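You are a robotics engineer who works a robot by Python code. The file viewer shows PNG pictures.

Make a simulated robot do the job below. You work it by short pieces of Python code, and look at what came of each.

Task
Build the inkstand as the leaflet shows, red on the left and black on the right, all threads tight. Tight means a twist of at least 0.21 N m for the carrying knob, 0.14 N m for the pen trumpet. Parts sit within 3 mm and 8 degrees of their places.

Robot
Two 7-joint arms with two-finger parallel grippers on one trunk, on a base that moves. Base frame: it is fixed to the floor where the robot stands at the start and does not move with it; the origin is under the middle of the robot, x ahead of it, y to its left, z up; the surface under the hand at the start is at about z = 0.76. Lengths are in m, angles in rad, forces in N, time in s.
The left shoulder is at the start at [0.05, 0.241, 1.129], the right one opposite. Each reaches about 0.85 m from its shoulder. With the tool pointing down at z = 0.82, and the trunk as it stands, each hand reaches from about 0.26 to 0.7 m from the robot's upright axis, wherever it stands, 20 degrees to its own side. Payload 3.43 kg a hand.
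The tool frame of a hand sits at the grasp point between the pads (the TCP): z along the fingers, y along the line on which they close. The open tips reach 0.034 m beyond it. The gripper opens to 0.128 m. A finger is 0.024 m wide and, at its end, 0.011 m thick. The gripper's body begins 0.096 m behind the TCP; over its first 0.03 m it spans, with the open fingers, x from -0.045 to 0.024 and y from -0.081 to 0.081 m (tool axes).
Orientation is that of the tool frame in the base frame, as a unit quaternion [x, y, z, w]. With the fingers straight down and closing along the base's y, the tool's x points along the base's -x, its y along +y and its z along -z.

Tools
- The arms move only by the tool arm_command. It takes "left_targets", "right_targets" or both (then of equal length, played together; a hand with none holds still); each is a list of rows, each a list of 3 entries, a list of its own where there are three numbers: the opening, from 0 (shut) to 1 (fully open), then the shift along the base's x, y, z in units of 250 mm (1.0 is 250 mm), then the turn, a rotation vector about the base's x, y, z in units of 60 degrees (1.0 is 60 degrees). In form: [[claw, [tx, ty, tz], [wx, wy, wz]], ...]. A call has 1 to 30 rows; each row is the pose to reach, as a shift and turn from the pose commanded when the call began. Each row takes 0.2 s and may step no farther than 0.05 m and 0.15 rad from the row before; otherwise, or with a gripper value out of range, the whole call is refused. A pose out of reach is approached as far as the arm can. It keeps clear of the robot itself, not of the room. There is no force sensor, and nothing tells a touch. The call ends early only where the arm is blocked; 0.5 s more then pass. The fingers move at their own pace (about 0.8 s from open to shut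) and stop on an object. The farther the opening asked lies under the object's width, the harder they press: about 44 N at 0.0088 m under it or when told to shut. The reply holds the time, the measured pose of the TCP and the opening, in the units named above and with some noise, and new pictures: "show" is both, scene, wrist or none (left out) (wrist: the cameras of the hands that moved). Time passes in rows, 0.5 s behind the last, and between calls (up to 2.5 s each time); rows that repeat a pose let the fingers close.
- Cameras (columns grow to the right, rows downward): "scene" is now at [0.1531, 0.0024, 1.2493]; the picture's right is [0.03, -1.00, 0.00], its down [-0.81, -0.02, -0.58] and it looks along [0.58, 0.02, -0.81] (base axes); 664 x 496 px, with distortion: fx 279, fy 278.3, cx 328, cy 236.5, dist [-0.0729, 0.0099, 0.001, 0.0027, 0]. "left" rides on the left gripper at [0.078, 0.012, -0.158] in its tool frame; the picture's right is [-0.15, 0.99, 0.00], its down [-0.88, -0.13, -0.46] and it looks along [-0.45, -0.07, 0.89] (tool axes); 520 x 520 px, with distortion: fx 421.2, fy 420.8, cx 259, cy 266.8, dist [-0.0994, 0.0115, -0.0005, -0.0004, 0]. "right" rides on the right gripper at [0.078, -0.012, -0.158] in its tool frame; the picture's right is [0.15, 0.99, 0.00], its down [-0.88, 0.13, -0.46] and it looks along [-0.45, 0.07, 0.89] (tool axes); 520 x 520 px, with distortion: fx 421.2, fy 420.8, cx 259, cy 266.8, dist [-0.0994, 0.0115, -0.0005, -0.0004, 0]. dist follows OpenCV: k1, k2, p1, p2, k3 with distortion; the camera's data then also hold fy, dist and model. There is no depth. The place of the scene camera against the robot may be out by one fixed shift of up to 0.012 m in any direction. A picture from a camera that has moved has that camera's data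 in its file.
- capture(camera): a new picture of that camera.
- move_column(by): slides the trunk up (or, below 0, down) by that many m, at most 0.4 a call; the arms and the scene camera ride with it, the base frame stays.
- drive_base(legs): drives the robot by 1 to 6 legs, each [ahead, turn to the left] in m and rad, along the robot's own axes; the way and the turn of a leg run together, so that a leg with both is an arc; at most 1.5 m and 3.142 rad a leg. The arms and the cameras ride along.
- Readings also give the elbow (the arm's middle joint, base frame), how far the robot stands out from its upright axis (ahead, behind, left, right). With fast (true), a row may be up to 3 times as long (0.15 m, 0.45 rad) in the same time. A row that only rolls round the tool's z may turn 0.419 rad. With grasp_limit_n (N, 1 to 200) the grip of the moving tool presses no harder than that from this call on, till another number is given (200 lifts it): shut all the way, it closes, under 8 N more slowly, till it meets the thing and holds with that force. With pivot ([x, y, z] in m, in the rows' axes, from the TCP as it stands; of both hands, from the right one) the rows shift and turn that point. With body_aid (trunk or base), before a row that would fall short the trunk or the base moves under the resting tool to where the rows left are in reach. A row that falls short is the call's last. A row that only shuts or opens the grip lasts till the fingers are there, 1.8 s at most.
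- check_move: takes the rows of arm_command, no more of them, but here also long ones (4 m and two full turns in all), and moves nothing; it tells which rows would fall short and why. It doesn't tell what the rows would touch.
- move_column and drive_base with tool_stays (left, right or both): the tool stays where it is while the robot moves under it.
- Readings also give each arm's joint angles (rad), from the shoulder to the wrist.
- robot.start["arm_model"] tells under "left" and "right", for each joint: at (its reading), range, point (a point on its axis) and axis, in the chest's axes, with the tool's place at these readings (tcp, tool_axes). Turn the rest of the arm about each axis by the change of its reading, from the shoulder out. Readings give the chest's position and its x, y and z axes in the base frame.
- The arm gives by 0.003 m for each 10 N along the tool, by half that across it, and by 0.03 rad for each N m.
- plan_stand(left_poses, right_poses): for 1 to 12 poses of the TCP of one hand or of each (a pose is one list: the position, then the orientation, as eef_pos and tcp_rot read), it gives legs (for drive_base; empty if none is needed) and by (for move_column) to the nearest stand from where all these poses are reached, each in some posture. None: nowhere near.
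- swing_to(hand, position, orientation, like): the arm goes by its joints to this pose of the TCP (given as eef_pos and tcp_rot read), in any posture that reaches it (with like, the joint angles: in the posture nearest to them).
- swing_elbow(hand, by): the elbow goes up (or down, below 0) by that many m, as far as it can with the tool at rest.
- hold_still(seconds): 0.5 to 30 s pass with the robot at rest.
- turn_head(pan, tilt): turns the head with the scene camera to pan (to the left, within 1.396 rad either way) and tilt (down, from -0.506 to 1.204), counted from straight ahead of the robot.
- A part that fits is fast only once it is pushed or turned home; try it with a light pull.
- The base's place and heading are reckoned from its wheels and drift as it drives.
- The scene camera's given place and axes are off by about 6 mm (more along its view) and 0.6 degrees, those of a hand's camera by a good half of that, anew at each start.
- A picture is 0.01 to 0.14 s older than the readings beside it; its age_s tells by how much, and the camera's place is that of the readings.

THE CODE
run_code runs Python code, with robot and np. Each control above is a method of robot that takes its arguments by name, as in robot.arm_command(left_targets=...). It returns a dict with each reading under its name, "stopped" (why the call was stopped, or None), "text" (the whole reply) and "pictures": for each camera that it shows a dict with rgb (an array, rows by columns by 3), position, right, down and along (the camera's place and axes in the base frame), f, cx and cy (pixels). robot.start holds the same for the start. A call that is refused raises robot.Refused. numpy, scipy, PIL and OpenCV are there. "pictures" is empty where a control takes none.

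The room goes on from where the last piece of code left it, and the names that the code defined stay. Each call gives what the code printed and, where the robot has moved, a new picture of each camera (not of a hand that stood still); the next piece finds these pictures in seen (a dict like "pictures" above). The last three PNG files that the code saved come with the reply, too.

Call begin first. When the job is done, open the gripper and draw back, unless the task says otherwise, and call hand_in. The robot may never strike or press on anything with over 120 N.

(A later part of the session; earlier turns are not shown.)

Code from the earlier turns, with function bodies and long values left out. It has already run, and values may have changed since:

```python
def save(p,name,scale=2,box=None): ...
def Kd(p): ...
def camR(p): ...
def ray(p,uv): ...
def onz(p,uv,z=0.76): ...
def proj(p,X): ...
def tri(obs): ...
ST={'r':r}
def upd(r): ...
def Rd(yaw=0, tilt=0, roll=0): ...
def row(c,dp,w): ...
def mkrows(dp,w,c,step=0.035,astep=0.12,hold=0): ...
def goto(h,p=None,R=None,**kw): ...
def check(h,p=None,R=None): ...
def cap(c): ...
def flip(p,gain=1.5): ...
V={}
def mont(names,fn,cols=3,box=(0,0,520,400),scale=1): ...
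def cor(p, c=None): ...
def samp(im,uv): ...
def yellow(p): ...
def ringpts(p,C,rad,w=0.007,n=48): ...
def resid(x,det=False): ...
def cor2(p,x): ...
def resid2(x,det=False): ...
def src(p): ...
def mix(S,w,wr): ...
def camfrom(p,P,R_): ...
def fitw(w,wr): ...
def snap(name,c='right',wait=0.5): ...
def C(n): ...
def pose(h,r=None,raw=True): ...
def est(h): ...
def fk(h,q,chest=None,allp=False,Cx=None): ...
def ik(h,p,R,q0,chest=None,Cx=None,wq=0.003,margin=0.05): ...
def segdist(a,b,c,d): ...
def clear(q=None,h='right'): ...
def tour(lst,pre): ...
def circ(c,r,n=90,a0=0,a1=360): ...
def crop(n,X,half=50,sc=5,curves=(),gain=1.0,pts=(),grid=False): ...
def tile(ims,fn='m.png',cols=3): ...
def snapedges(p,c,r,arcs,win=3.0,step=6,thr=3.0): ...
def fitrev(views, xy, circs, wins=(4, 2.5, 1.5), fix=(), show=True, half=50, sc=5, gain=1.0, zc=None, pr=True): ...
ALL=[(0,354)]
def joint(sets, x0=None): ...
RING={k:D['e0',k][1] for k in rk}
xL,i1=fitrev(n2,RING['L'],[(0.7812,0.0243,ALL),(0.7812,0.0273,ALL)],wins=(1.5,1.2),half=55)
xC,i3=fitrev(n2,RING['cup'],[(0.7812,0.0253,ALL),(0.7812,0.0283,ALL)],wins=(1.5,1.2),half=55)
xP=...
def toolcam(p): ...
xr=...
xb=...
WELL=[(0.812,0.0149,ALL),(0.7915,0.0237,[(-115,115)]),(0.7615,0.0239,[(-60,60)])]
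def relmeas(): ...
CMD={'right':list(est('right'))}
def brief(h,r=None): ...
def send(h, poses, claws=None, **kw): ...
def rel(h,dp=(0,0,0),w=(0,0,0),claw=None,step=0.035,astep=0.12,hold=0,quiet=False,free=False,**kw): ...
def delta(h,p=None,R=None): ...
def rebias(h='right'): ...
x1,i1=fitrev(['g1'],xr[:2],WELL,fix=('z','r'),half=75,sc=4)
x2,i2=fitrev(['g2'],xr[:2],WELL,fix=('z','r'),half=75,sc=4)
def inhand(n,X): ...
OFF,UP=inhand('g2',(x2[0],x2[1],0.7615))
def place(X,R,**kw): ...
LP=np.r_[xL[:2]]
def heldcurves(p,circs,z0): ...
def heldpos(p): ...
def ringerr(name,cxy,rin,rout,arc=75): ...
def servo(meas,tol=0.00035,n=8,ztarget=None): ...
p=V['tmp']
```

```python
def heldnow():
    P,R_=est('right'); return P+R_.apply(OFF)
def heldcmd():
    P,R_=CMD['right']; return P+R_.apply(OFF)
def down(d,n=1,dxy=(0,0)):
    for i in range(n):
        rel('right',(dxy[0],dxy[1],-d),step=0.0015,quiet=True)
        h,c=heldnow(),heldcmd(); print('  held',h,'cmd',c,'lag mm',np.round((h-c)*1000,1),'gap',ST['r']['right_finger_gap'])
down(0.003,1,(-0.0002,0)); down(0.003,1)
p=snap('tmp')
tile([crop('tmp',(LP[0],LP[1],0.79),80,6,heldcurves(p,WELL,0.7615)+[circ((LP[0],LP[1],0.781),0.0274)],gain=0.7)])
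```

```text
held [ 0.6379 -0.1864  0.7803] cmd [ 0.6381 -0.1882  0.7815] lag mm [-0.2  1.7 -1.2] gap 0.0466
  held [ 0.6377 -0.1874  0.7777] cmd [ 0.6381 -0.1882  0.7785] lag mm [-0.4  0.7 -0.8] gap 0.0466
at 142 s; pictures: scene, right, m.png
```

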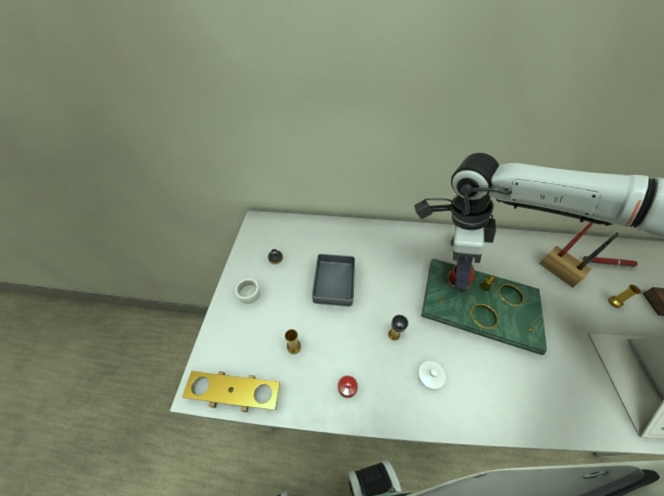

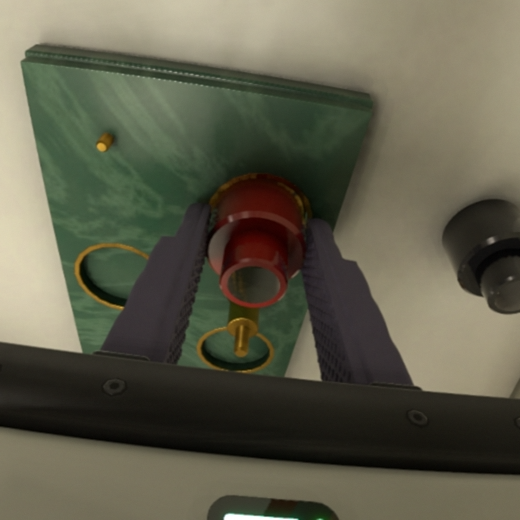

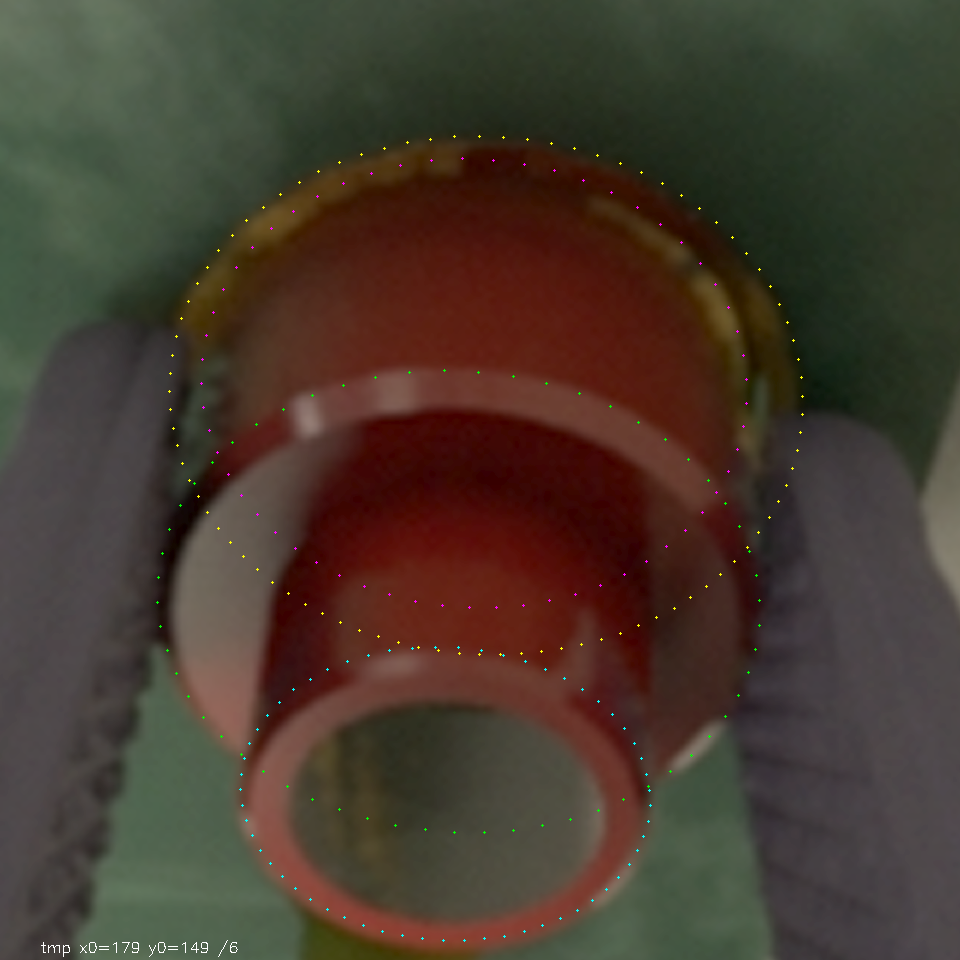

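```python
down(0.002,4)
p=snap('tmp')
tile([crop('tmp',(LP[0],LP[1],0.79),80,6,heldcurves(p,WELL,0.7615)+[circ((LP[0],LP[1],0.781),0.0274)],gain=0.7)])
```

```text
held [ 0.639  -0.1868  0.7768] cmd [ 0.6381 -0.1882  0.7765] lag mm [0.9 1.4 0.3] gap 0.0466
  held [ 0.6377 -0.1867  0.7751] cmd [ 0.6381 -0.1882  0.7745] lag mm [-0.3  1.4  0.6] gap 0.0466
  held [ 0.6393 -0.1873  0.775 ] cmd [ 0.6381 -0.1882  0.7725] lag mm [1.3 0.9 2.5] gap 0.0466
  held [ 0.639  -0.1876  0.7751] cmd [ 0.6381 -0.1882  0.7705] lag mm [1.  0.6 4.6] gap 0.0466
at 145 s; pictures: scene, right, m.png
```

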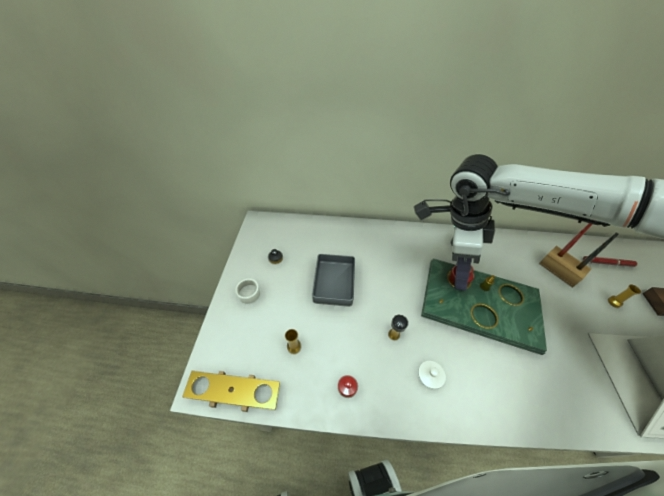

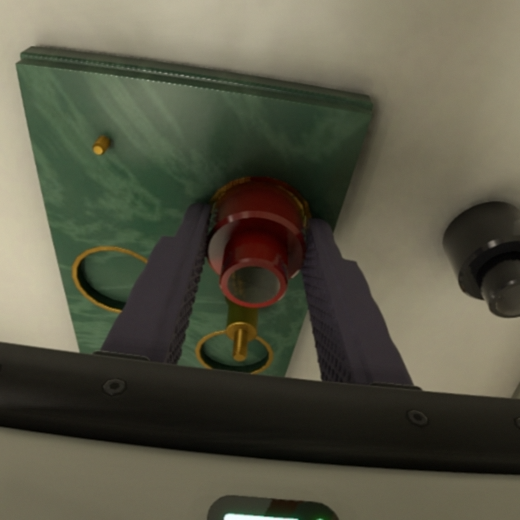

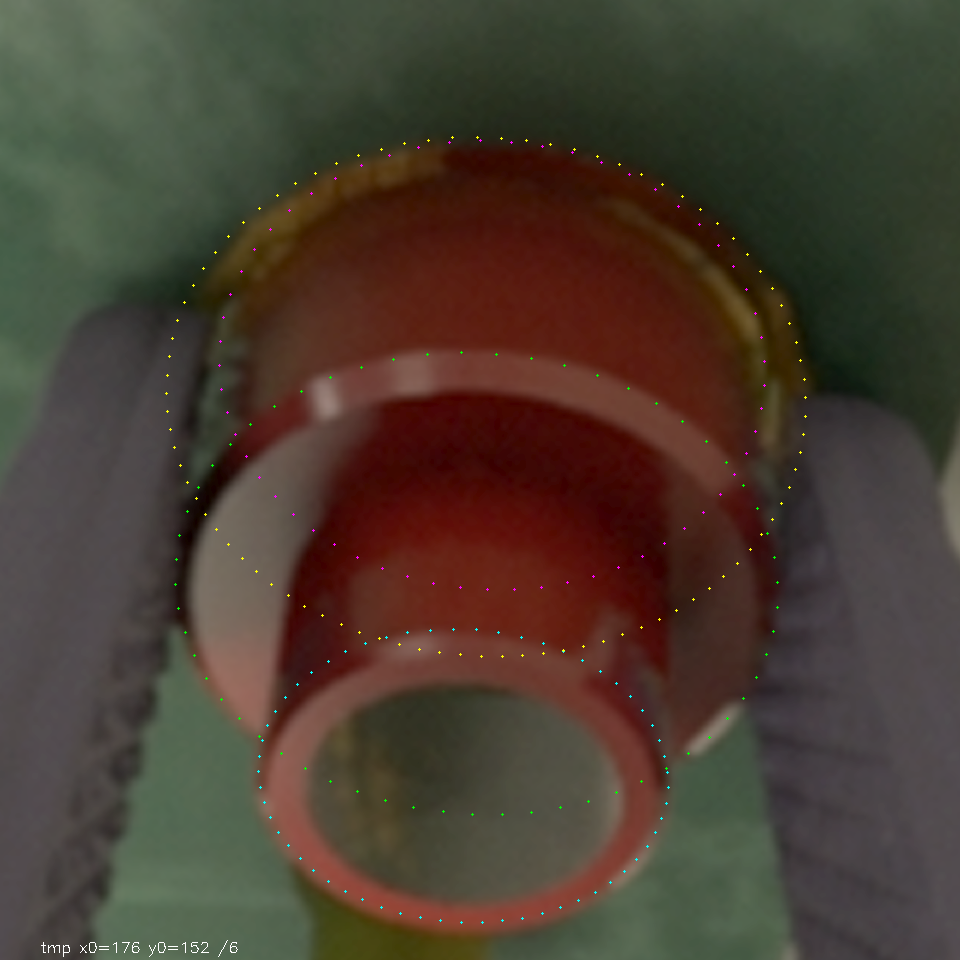

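```python
rel('right',(0,0,0.0035),quiet=True)
rel('right',claw=0.62,hold=3)
rel('right',(0,0,0.03),step=0.012); rel('right',(0,0,0.05),step=0.025)
snap('h0')
goto('right',(0.68,-0.20,0.90),Rd(-30,15),claw=0.65)
goto('right',(0.755,-0.2116,0.87),Rd(4,18))
snap('h1')
x1,i1=fitrev(['h1'],xb[:2],WELL,fix=('z','r'),half=60,sc=5,gain=0.6)
x2,i2=fitrev(['h0'],LP,[(0.8255,0.0149,ALL),(0.805,0.0237,[(-115,115)])],fix=('z','r'),half=60,sc=5)
tile(i1+i2)
```

```text
r t 146.5 [ 0.6404 -0.1803  0.8206] ypr -99.9 15.1 0.0 err mm [1.4 1.  0.8] deg [-0.14  0.01  0.13] gap 0.0797 q [1.306, 1.031, -1.655, 1.609, -1.815, 1.515, -0.335] 
r t 147.6 [ 0.6387 -0.1814  0.8489] ypr -99.8 15.1 0.1 err mm [-0.2 -0.1 -0.9] deg [-0.09 -0.07  0.24] gap 0.0797 q [1.351, 1.059, -1.63, 1.653, -1.792, 1.578, -0.337] 
r t 148.4 [ 0.6396 -0.1814  0.8997] ypr -99.9 15.1 0.1 err mm [ 0.6 -0.1 -0.1] deg [-0.07 -0.08  0.08] gap 0.0797 q [1.475, 1.089, -1.63, 1.7, -1.723, 1.681, -0.34] 
r t 151.6 [ 0.6804 -0.2001  0.8998] ypr -29.6 15.1 -0.3 err mm [ 0.4 -0.1 -0.2] deg [-0.3   0.08  0.27] gap 0.0835 q [1.489, 1.255, -1.665, 1.824, -1.906, 1.412, -1.566] 
r t 153.0 [ 0.7559 -0.211   0.8688] ypr 3.9 17.8 0.1 err mm [ 0.9  0.6 -1.2] deg [ 0.04  0.23 -0.09] gap 0.0835 q [1.412, 1.225, -1.665, 1.541, -1.84, 1.094, -2.368] 
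xy [ 0.7702 -0.2109] z,r [[0.812, 0.0149], [0.7915, 0.0237], [0.7615, 0.0239]] mad px 0.17 n 114
xy [ 0.6394 -0.1884] z,r [[0.8255, 0.0149], [0.805, 0.0237]] mad px 0.58 n 98
at 153 s; pictures: scene, right, m.png
```

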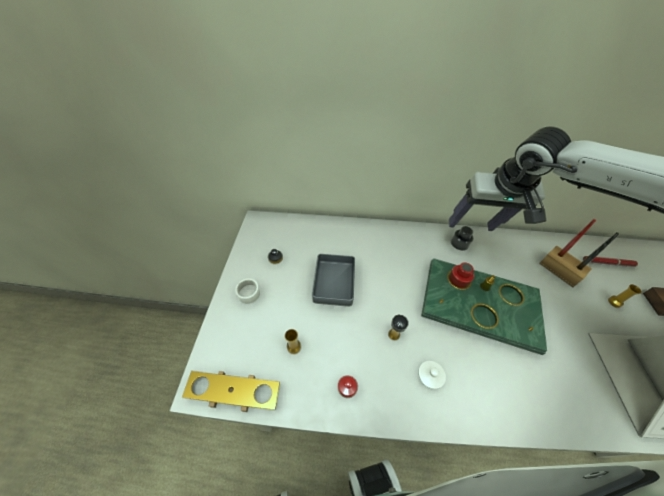

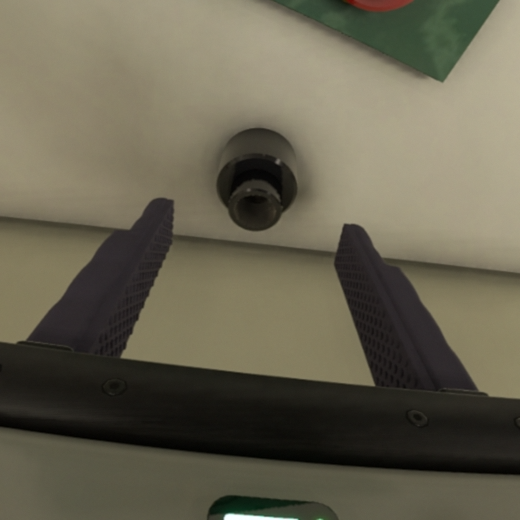

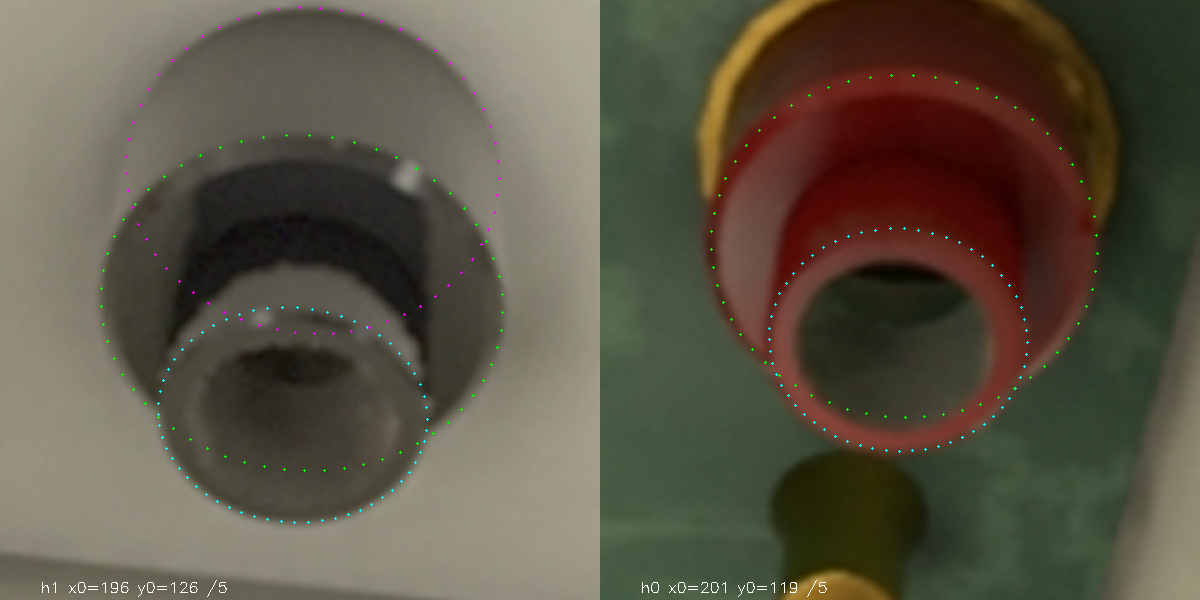

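```python
goto('right',(0.7628,-0.2118,0.85),Rd(4,15))
goto('right',(0.7628,-0.2118,0.808),Rd(4,15),step=0.015)
rel('right',claw=0.0,hold=2,grasp_limit_n=20)
p=snap('h2')
x2,i2=fitrev(['h2'],x1[:2],WELL,fix=('z','r'),half=75,sc=4,gain=0.6)
OFF,UP=inhand('h2',(x2[0],x2[1],0.7615)); print(OFF,UP)
rel('right',(0,0,0.03),step=0.01)
rel('right',(-0.02,0,0.07),step=0.025)
RP=RING['R']
place((0.66,-0.28,0.86),Rd(-50,15),step=0.03)
place((RP[0],RP[1],0.845),Rd(-100,15),step=0.03); print(clear())
place((RP[0],RP[1],0.80),Rd(-100,15),step=0.015); print(clear())
p=snap('h3')
tile(i2+[crop('h3',(RP[0],RP[1],0.80),75,4,heldcurves(p,WELL,0.7615)+[circ((RP[0],RP[1],0.781),0.0274)],gain=0.6)])
```

```text
r t 154.1 [ 0.7627 -0.2108  0.8488] ypr 4.0 14.8 0.3 err mm [-0.1  1.  -1.2] deg [0.24 0.26 0.09] gap 0.0835 q [1.381, 1.162, -1.665, 1.422, -1.775, 1.089, -2.442] 
r t 155.0 [ 0.7638 -0.2125  0.807 ] ypr 4.1 14.9 0.2 err mm [ 1.  -0.7 -1. ] deg [0.17 0.15 0.1 ] gap 0.0835 q [1.3, 1.121, -1.682, 1.356, -1.789, 0.991, -2.442] 
r t 157.8 [ 0.7626 -0.2122  0.8071] ypr 4.0 14.9 0.2 err mm [-0.2 -0.4 -0.9] deg [0.16 0.08 0.07] gap 0.0467 q [1.356, 1.124, -1.754, 1.368, -1.768, 0.976, -2.433] 
xy [ 0.7691 -0.2115] z,r [[0.812, 0.0149], [0.7915, 0.0237], [0.7615, 0.0239]] mad px 0.26 n 115
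[0.0055 0.0002 0.0459] [-0.2574  0.0027 -0.9663]
r t 159.3 [ 0.7631 -0.2111  0.8356] ypr 4.0 14.9 0.2 err mm [ 0.3  0.7 -2.4] deg [0.17 0.14 0.05] gap 0.0467 q [1.405, 1.152, -1.73, 1.41, -1.763, 1.047, -2.436] 
r t 160.4 [ 0.7432 -0.2117  0.9075] ypr 4.0 14.9 0.1 err mm [ 0.4  0.1 -0.5] deg [0.13 0.13 0.06] gap 0.0467 q [1.524, 1.255, -1.665, 1.581, -1.761, 1.234, -2.405] 
r t 162.4 [ 0.6568 -0.2744  0.9045] ypr -50.0 14.9 -0.2 err mm [ 1.2  0.7 -1.3] deg [-0.06  0.23 -0.08] gap 0.0467 q [1.496, 1.424, -1.667, 1.866, -1.887, 1.468, -1.347] 
r t 164.4 [ 0.6199 -0.2927  0.8901] ypr -99.8 14.7 0.1 err mm [ 1.6  2.2 -0.6] deg [ 0.25 -0.13  0.24] gap 0.0467 q [1.424, 1.407, -1.628, 1.808, -1.778, 1.599, -0.541] 
([np.float64(0.167), np.float64(0.15), np.float64(0.231)], array([ 0.4199, -0.441 ,  1.1771]))
r t 165.4 [ 0.6191 -0.2937  0.8447] ypr -99.6 14.8 0.0 err mm [ 0.7  1.2 -1.1] deg [ 0.22 -0.06  0.45] gap 0.0467 q [1.333, 1.374, -1.669, 1.765, -1.82, 1.478, -0.525] 
([np.float64(0.156), np.float64(0.136), np.float64(0.24)], array([ 0.4263, -0.4353,  1.1677]))
at 166 s; pictures: scene, right, m.png
```

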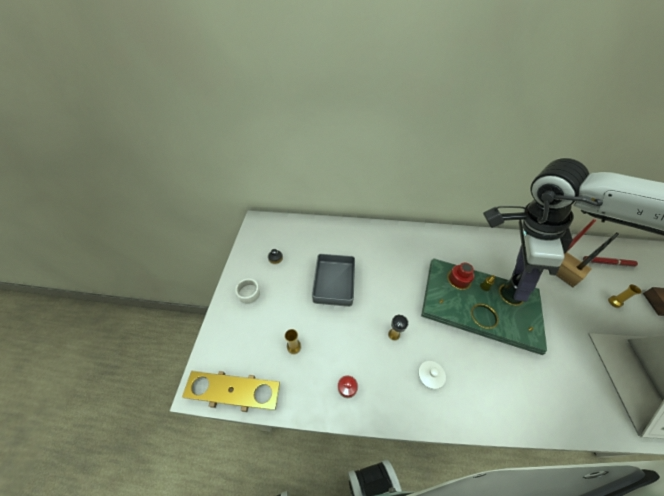

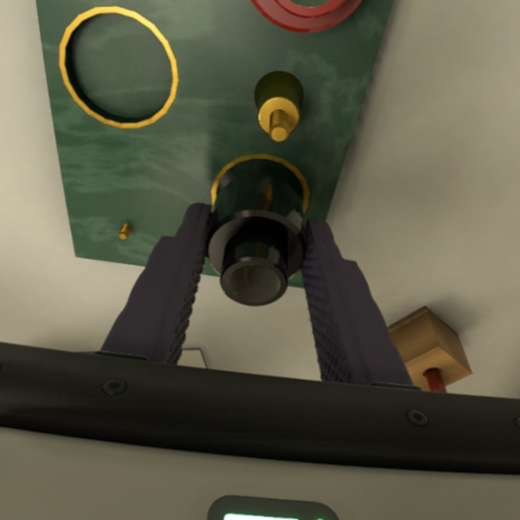

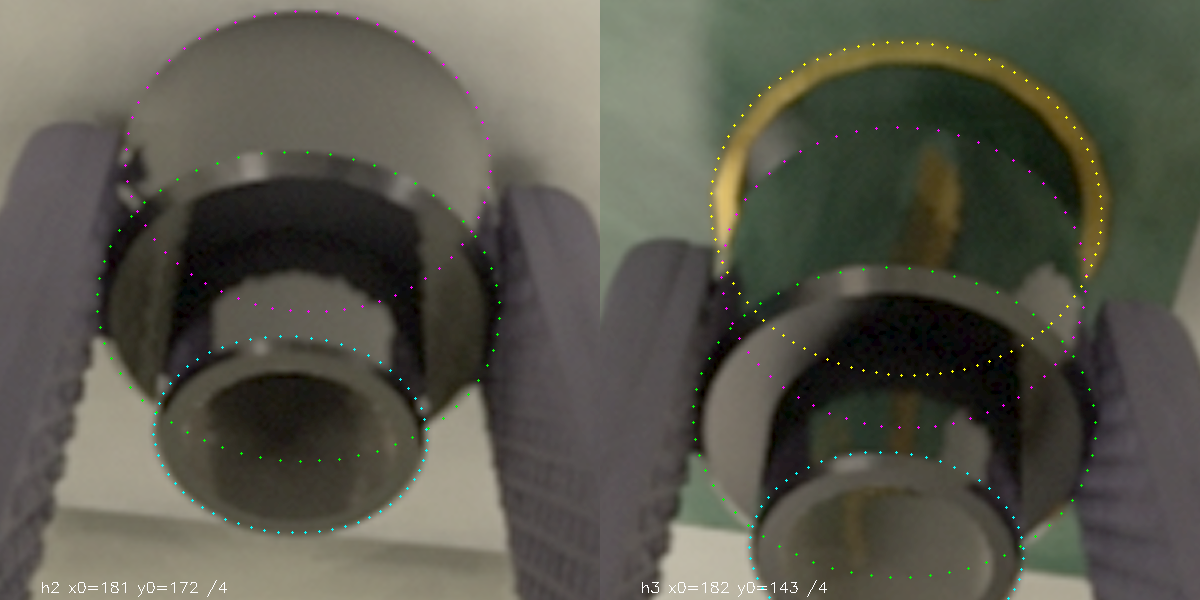

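```python
place((RP[0],RP[1]-0.0005,0.7845),Rd(-100,15),step=0.008)
servo(lambda n:ringerr(n,RP,0.0245,0.0274),tol=0.00045)
down(0.003,2)
p=snap('tmp')
tile([crop('tmp',(RP[0],RP[1],0.79),80,6,heldcurves(p,WELL,0.7615)+[circ((RP[0],RP[1],0.781),0.0274)],gain=0.6)])
```

```text
r t 166.7 [ 0.619  -0.2945  0.8291] ypr -99.5 14.8 -0.0 err mm [ 0.7  0.9 -1.2] deg [ 0.16 -0.03  0.47] gap 0.0467 q [1.304, 1.358, -1.681, 1.744, -1.833, 1.44, -0.52] 
  held [ 0.6184 -0.3004  0.7833] target [ 0.6186 -0.3017] err mm [ 0.25 -1.3 ]
  held [ 0.6194 -0.3007  0.7846] target [ 0.6185 -0.3014] err mm [-0.9  -0.74]
  held [ 0.6181 -0.301   0.7844] target [ 0.6182 -0.3015] err mm [ 0.12 -0.54]
  held [ 0.6182 -0.3021  0.7837] target [ 0.6181 -0.3014] err mm [-0.06  0.64]
  held [ 0.6185 -0.3019  0.7841] target [ 0.6184 -0.3015] err mm [-0.06  0.47]
  held [ 0.6185 -0.3019  0.7841] target [ 0.6184 -0.3015] err mm [-0.11  0.42]
  held [ 0.6187 -0.3016  0.781 ] cmd [ 0.6169 -0.303   0.7815] lag mm [ 1.8  1.4 -0.5] gap 0.0467
  held [ 0.6186 -0.3015  0.7787] cmd [ 0.6169 -0.303   0.7785] lag mm [1.7 1.5 0.2] gap 0.0467
at 174 s; pictures: scene, right, m.png
```

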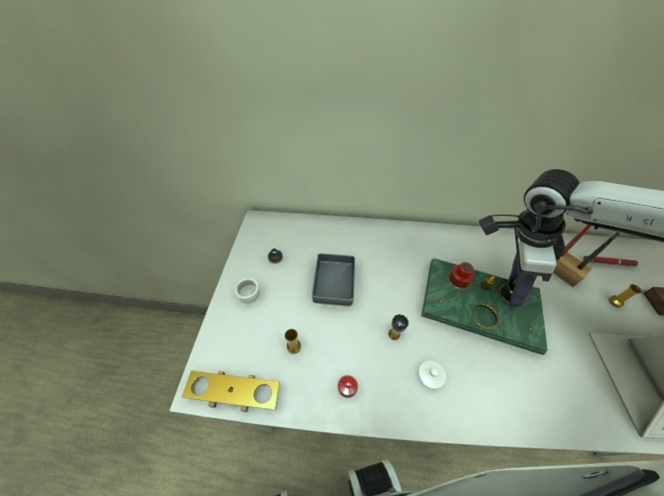

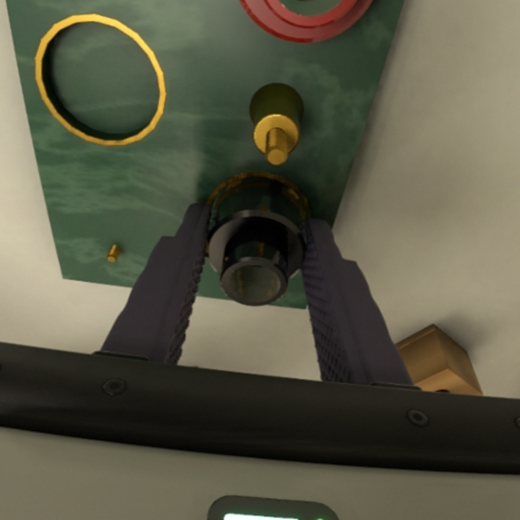

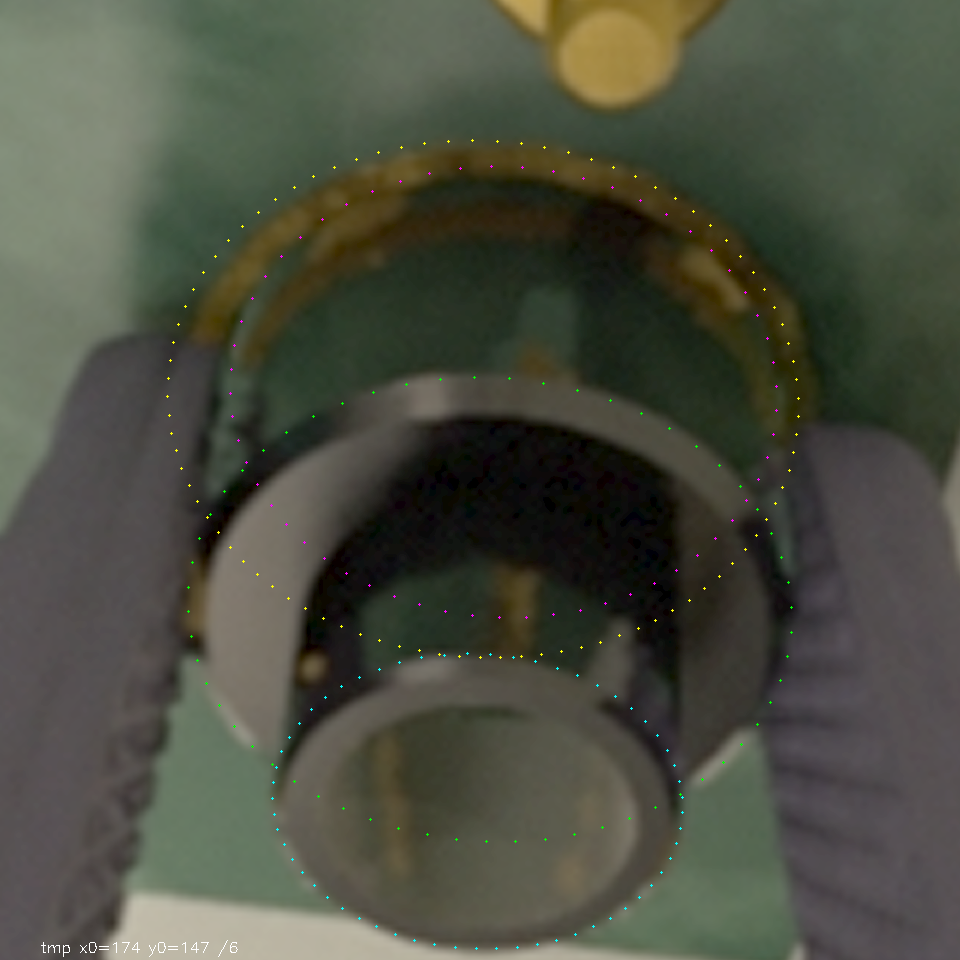

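```python
down(0.002,3)
assert heldnow()[2]<0.7762
rel('right',(0,0,0.002),quiet=True)
rel('right',claw=0.62,hold=3)
rel('right',(0,0,0.03),step=0.012); rel('right',(0,0,0.05),step=0.025)
n4=tour([((0.62,-0.25,0.90),Rd(-100,0)),((0.60,-0.24,0.90),Rd(-10,10))],'i')
WP=[(0.8255,0.0149,ALL),(0.805,0.0237,[(-115,115)])]
xa,i1=fitrev(n4,LP,WP,half=55); xb_,i2=fitrev(n4,RP,WP,half=55,gain=0.6)
POST=[(0.7807,0.0117,[(-70,70)]),(0.8062,0.0087,[(-110,110)]),(0.8232,0.0037,[(110,250)])]
xP,i3=fitrev(n4,xP[:2],POST,half=55,wins=(2.5,1.5)); xC,i4=fitrev(n4,RING['cup'],[(0.7812,0.0254,ALL),(0.7812,0.0283,ALL)],wins=(2,1.2),half=55)
tile(i1+i2+i3)
```

```text
held [ 0.6182 -0.3008  0.7774] cmd [ 0.6169 -0.303   0.7765] lag mm [1.3 2.2 0.9] gap 0.0467
  held [ 0.6175 -0.3013  0.7766] cmd [ 0.6169 -0.303   0.7745] lag mm [0.6 1.7 2.1] gap 0.0467
  held [ 0.6185 -0.3008  0.7771] cmd [ 0.6169 -0.303   0.7725] lag mm [1.6 2.2 4.6] gap 0.0467
Traceback (most recent call last):
  File "code41", line 3, in <module>
    assert heldnow()[2]<0.7762
           ^^^^^^^^^^^^^^^^^^^
AssertionError
at 176 s; pictures: scene
```

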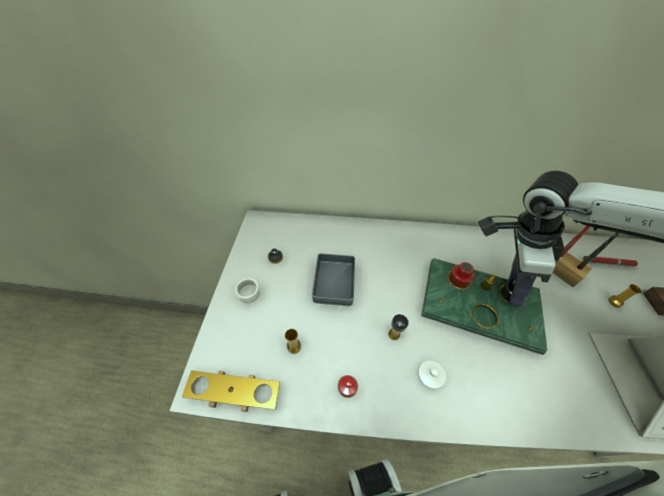

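```python
snap('j0')
rel('right',(0.001,0.001,0.0035),quiet=True)
rel('right',claw=0.62,hold=3)
snap('j1')
rel('right',(0,0,0.03),step=0.012); rel('right',(0,0,0.05),step=0.025)
n4=tour([((0.62,-0.25,0.90),Rd(-100,0)),((0.59,-0.24,0.90),Rd(-10,20)),((0.62,-0.25,0.91),Rd(-10,-5))],'i')
WP=[(0.8255,0.0149,ALL),(0.805,0.0237,[(-115,115)])]
xa,i1=fitrev(n4,LP,WP,half=55); xb_,i2=fitrev(n4,RP,WP,half=55,gain=0.6)
POST=[(0.7807,0.0117,[(-70,70)]),(0.8062,0.0087,[(-110,110)]),(0.8232,0.0037,[(110,250)])]
xP,i3=fitrev(n4,xP[:2],POST,half=55,wins=(2.5,1.5)); xC,i4=fitrev(n4,RING['cup'],[(0.7812,0.0254,ALL),(0.7812,0.0283,ALL)],wins=(2,1.2),half=55)
tile(i1+i2+[crop(n,(255,240),55,5,gain=0.6) for n in ('j0','j1')])
```

```text
r t 178.0 [ 0.6209 -0.2941  0.8219] ypr -100.0 15.1 0.1 err mm [2.  1.5 0.1] deg [-0.16 -0.12  0.  ] gap 0.0792 q [1.37, 1.34, -1.777, 1.726, -1.824, 1.41, -0.506] 
r t 179.5 [ 0.6194 -0.2932  0.8508] ypr -100.1 15.2 0.2 err mm [ 0.6  2.3 -0.9] deg [-0.2  -0.13 -0.06] gap 0.0792 q [1.414, 1.374, -1.738, 1.77, -1.806, 1.491, -0.515] 
r t 180.4 [ 0.6189 -0.2947  0.9016] ypr -100.1 15.0 0.2 err mm [ 0.1  0.9 -0.1] deg [-0.08 -0.22 -0.02] gap 0.0792 q [1.489, 1.414, -1.662, 1.817, -1.766, 1.63, -0.541] 
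r t 181.2 [ 0.6212 -0.2478  0.8993] ypr -100.1 -0.0 -0.1 err mm [ 1.2  2.2 -0.7] deg [ 0.01  0.05 -0.06] gap 0.0792 q [1.461, 1.463, -1.618, 1.841, -1.623, 1.424, -0.574] 
   clear ([np.float64(0.176), np.float64(0.154), np.float64(0.242)], array([ 0.4048, -0.4517,  1.1801]))
r t 184.6 [ 0.5901 -0.2381  0.899 ] ypr -9.9 19.9 -0.2 err mm [ 0.1  1.9 -1. ] deg [-0.19  0.13 -0.01] gap 0.0792 q [1.342, 1.623, -1.604, 2.274, -2.082, 1.283, -1.775] 
   clear ([np.float64(0.207), np.float64(0.17), np.float64(0.231)], array([ 0.3623, -0.4767,  1.1854]))
r t 186.5 [ 0.6198 -0.248   0.9109] ypr -9.8 -5.0 0.0 err mm [-0.2  2.   0.9] deg [ 0.01 -0.01  0.15] gap 0.0792 q [1.4, 1.433, -1.527, 1.765, -1.548, 1.503, -2.203] 
   clear ([np.float64(0.175), np.float64(0.158), np.float64(0.245)], array([ 0.4124, -0.4451,  1.1825]))
xy [ 0.6381 -0.1868] z,r [[0.8256, 0.0143], [0.8051, 0.0241]] mad px 0.40 n 266
xy [ 0.6174 -0.3016] z,r [[0.8264, 0.0149], [0.8056, 0.0239]] mad px 0.36 n 259
xy [ 0.6274 -0.2437] z,r [[0.7805, 0.0113], [0.8067, 0.0086], [0.824, 0.0036]] mad px 0.27 n 254
xy [ 0.5526 -0.2302] z,r [[0.7813, 0.0254], [0.7818, 0.0282]] mad px 0.26 n 356
at 187 s; pictures: scene, right, m.png
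```

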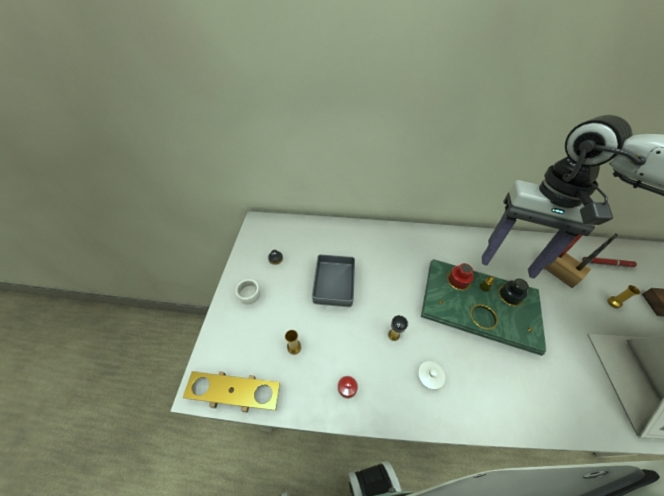

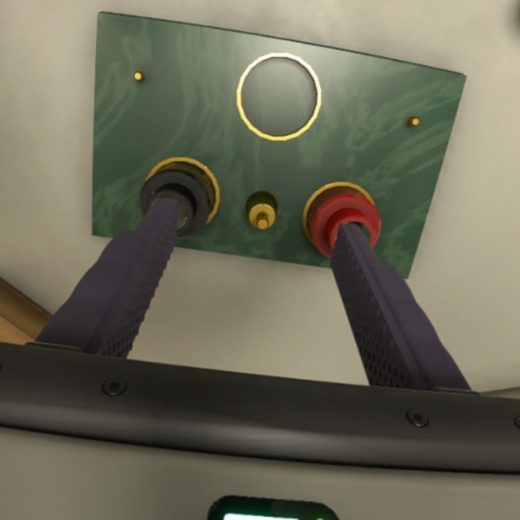

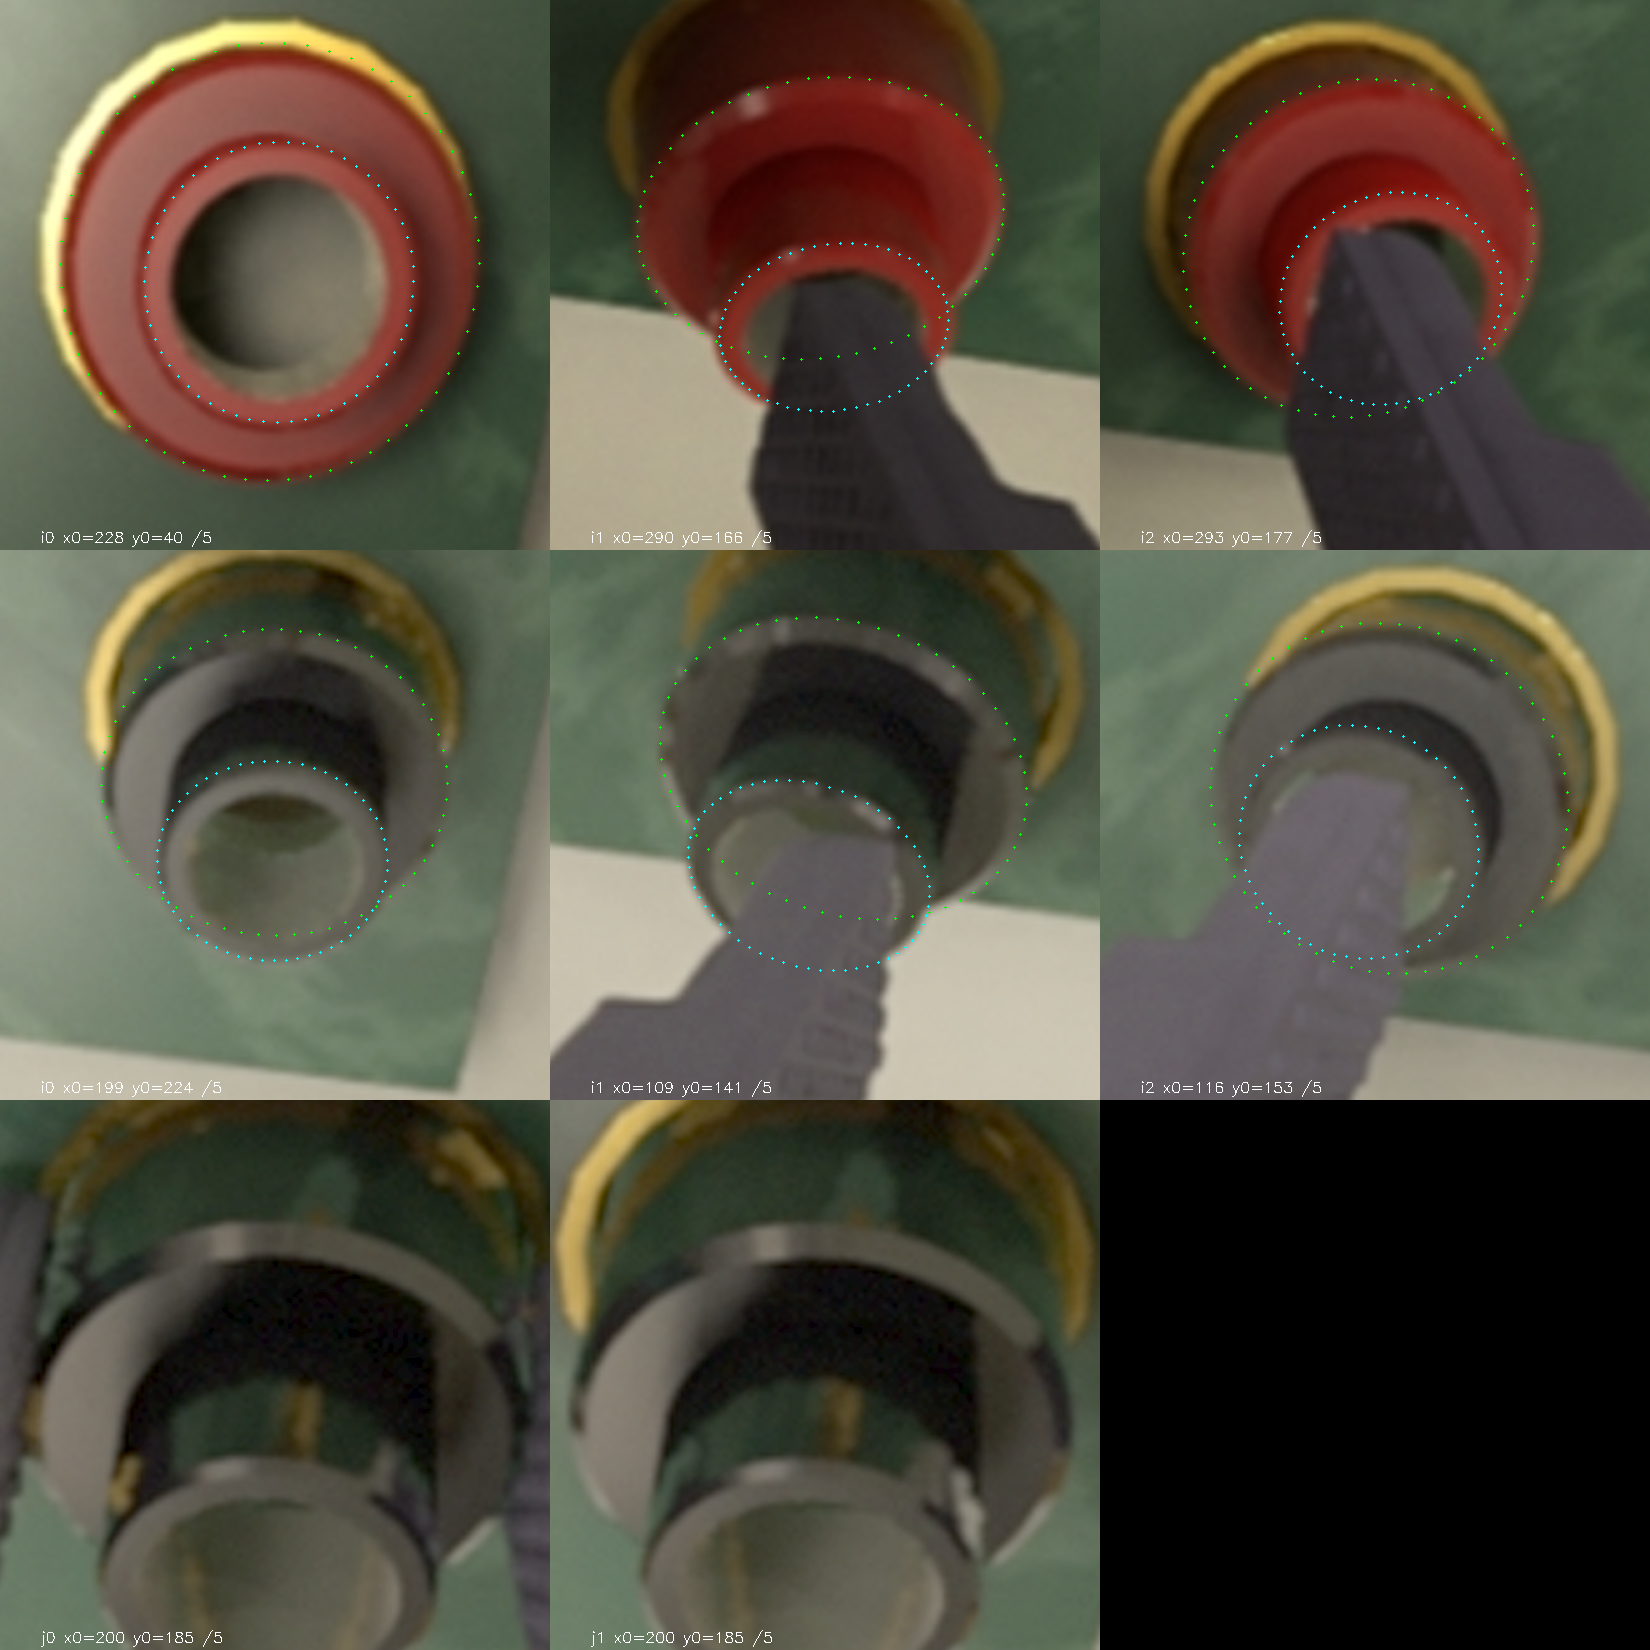

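```python
goto('right',(0.55,-0.10,0.95),Rd(-40,0),claw=0.8)
goto('right',(0.40,0.15,0.93),Rd(-60,0))
n5=tour([((0.33,0.245,0.88),Rd(-85,0)),((0.33,0.245,0.87),Rd(5,0)),((0.31,0.245,0.87),Rd(5,18))],'k')
mont(n5,'m.png',3)
```

```text
r t 188.7 [ 0.5506 -0.0979  0.9497] ypr -40.1 0.1 0.1 err mm [ 0.6  2.1 -0.3] deg [ 0.02 -0.11 -0.05] gap 0.1021 q [1.557, 1.171, -1.578, 2.103, -1.587, 1.555, -1.072] 
r t 191.0 [0.3993 0.1501 0.9302] ypr -60.1 0.2 -0.2 err mm [-0.7  0.1  0.2] deg [-0.22  0.07 -0.09] gap 0.1021 q [1.524, 0.253, -1.587, 1.892, -1.62, 1.562, -0.014] 
r t 192.3 [0.3306 0.2456 0.8784] ypr -85.1 -0.0 -0.0 err mm [ 0.6  0.6 -1.6] deg [ 0.02  0.04 -0.07] gap 0.1021 q [1.417, -0.122, -1.656, 1.569, -1.723, 1.504, 0.485] 
   clear ([np.float64(0.394), np.float64(0.452), np.float64(0.72)], array([ 0.4761, -0.0173,  1.1374]))
r t 195.6 [0.3299 0.2461 0.8696] ypr 5.4 -0.0 0.0 err mm [-0.1  1.1 -0.4] deg [0.05 0.02 0.36] gap 0.1021 q [1.463, -0.133, -1.726, 1.562, -1.679, 1.429, -1.086] 
   clear ([np.float64(0.397), np.float64(0.459), np.float64(0.72)], array([ 0.4757, -0.0139,  1.15  ]))
r t 197.1 [0.3107 0.2466 0.8696] ypr 5.1 18.1 -0.1 err mm [ 0.7  1.6 -0.4] deg [-0.07 -0.08  0.08] gap 0.1021 q [1.517, -0.316, -1.822, 1.634, -1.868, 1.559, -0.799] 
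   clear ([np.float64(0.404), np.float64(0.507), np.float64(0.725)], array([0.4404, 0.0294, 1.1639]))
at 198 s; pictures: scene, right, m.png
```

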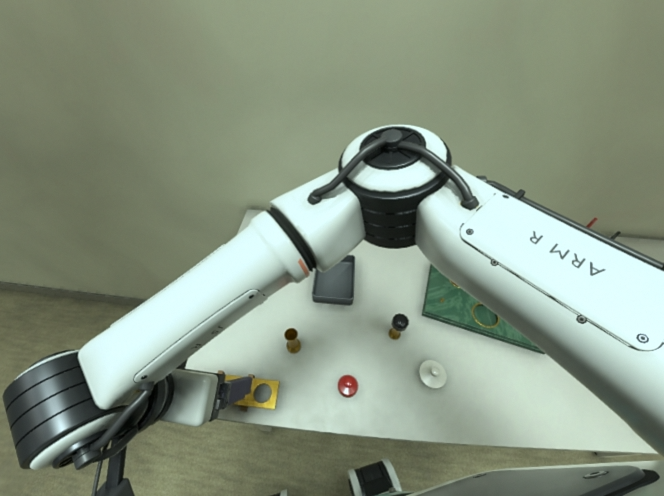

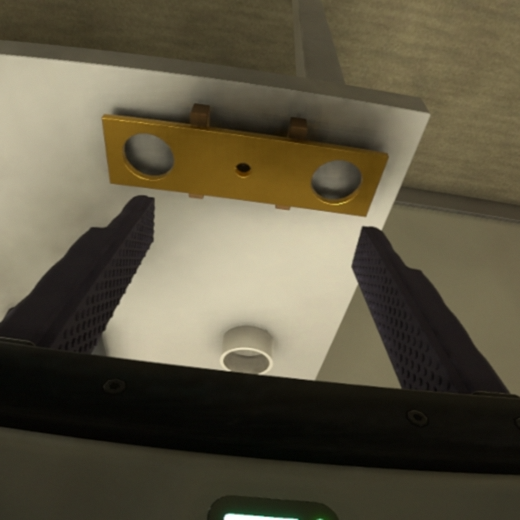

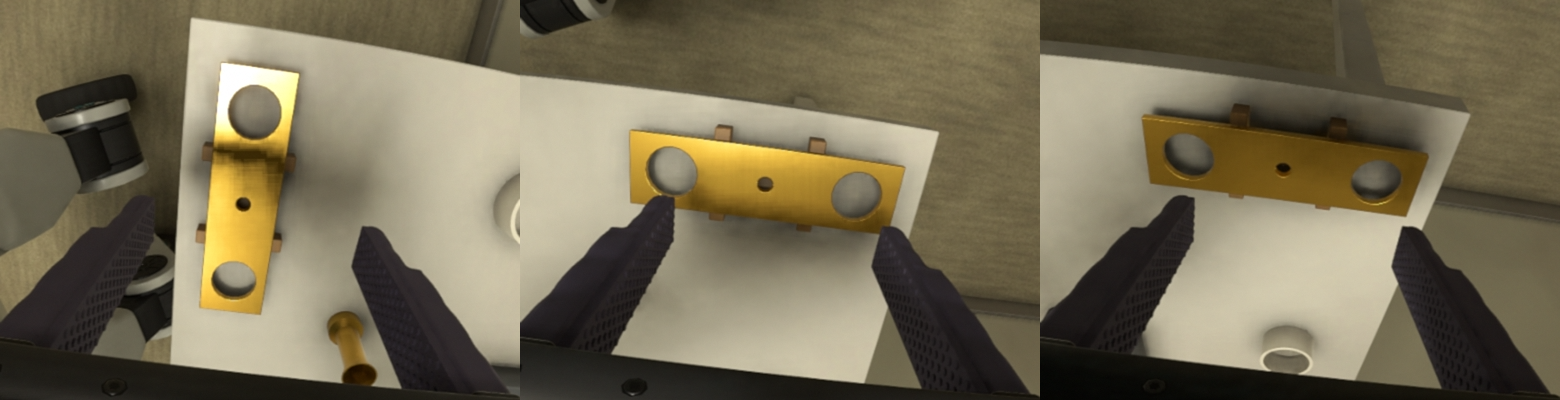

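```python
A=tri([(C('k0'),(255,111)),(C('k1'),(336,195)),(C('k2'),(336,181))]);B=tri([(C('k0'),(233,280)),(C('k1'),(152,171)),(C('k2'),(149,156))]);M=tri([(C('k0'),(243,204)),(C('k1'),(245.5,184)),(C('k2'),(243,169))])
print(A,B,M,sep='\n')
ya,i1=fitrev(n5,A[0][:2],[(A[0][2],0.0158,[(-80,80)])],wins=(3,1.5),half=40,sc=6,fix=());
yb,i2=fitrev(n5,B[0][:2],[(B[0][2],0.0158,[(-80,80)])],wins=(3,1.5),half=40,sc=6)
ym,i3=fitrev(n5,M[0][:2],[(M[0][2],0.0045,ALL)],wins=(2,1.2),half=40,sc=6)
tile(i1+i2+i3)
for c in [[(221,62),(385,167),(388,154)],[(299,73),(372,235),(366,216)],[(200,307),(109,130),(103,115)],[(261,314),(110,202),(112,183)]]:
    print(tri([(C(n),u) for n,u in zip(n5,c)]))
```

```text
(array([0.3174, 0.2951, 0.7762]), [array([-0.3,  0.7]), array([-0.5,  1.1]), array([ 1.2, -0.8])])
(array([0.3276, 0.1799, 0.7785]), [array([-0.4, -0.1]), array([-0.4,  0.8]), array([ 0.4, -0.4])])
(array([0.3226, 0.2372, 0.7788]), [array([-0.4, -0.2]), array([-1.1,  0.5]), array([ 0.9, -0.1])])
xy [0.3172 0.2946] z,r [[0.7797, 0.0163]] mad px 0.31 n 81
xy [0.3279 0.1799] z,r [[0.7809, 0.0164]] mad px 0.35 n 81
xy [0.3226 0.2372] z,r [[0.7788, 0.0048]] mad px 0.29 n 176
(array([0.2921, 0.3182, 0.7768]), [array([-0.2, -0.4]), array([-1.5, -0.3]), array([1.1, 0.5])])
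(array([0.3365, 0.3232, 0.7803]), [array([-1. , -1.5]), array([-3.7,  0. ]), array([2.3, 1. ])])
(array([0.3084, 0.1513, 0.7769]), [array([-0.2, -0.6]), array([0. , 0.1]), array([-0.7,  0.3])])
(array([0.3537, 0.1563, 0.7782]), [array([-0.5, -0.4]), array([0.4, 1. ]), array([-0.8, -0.3])])
at 198 s; pictures: m.png
```

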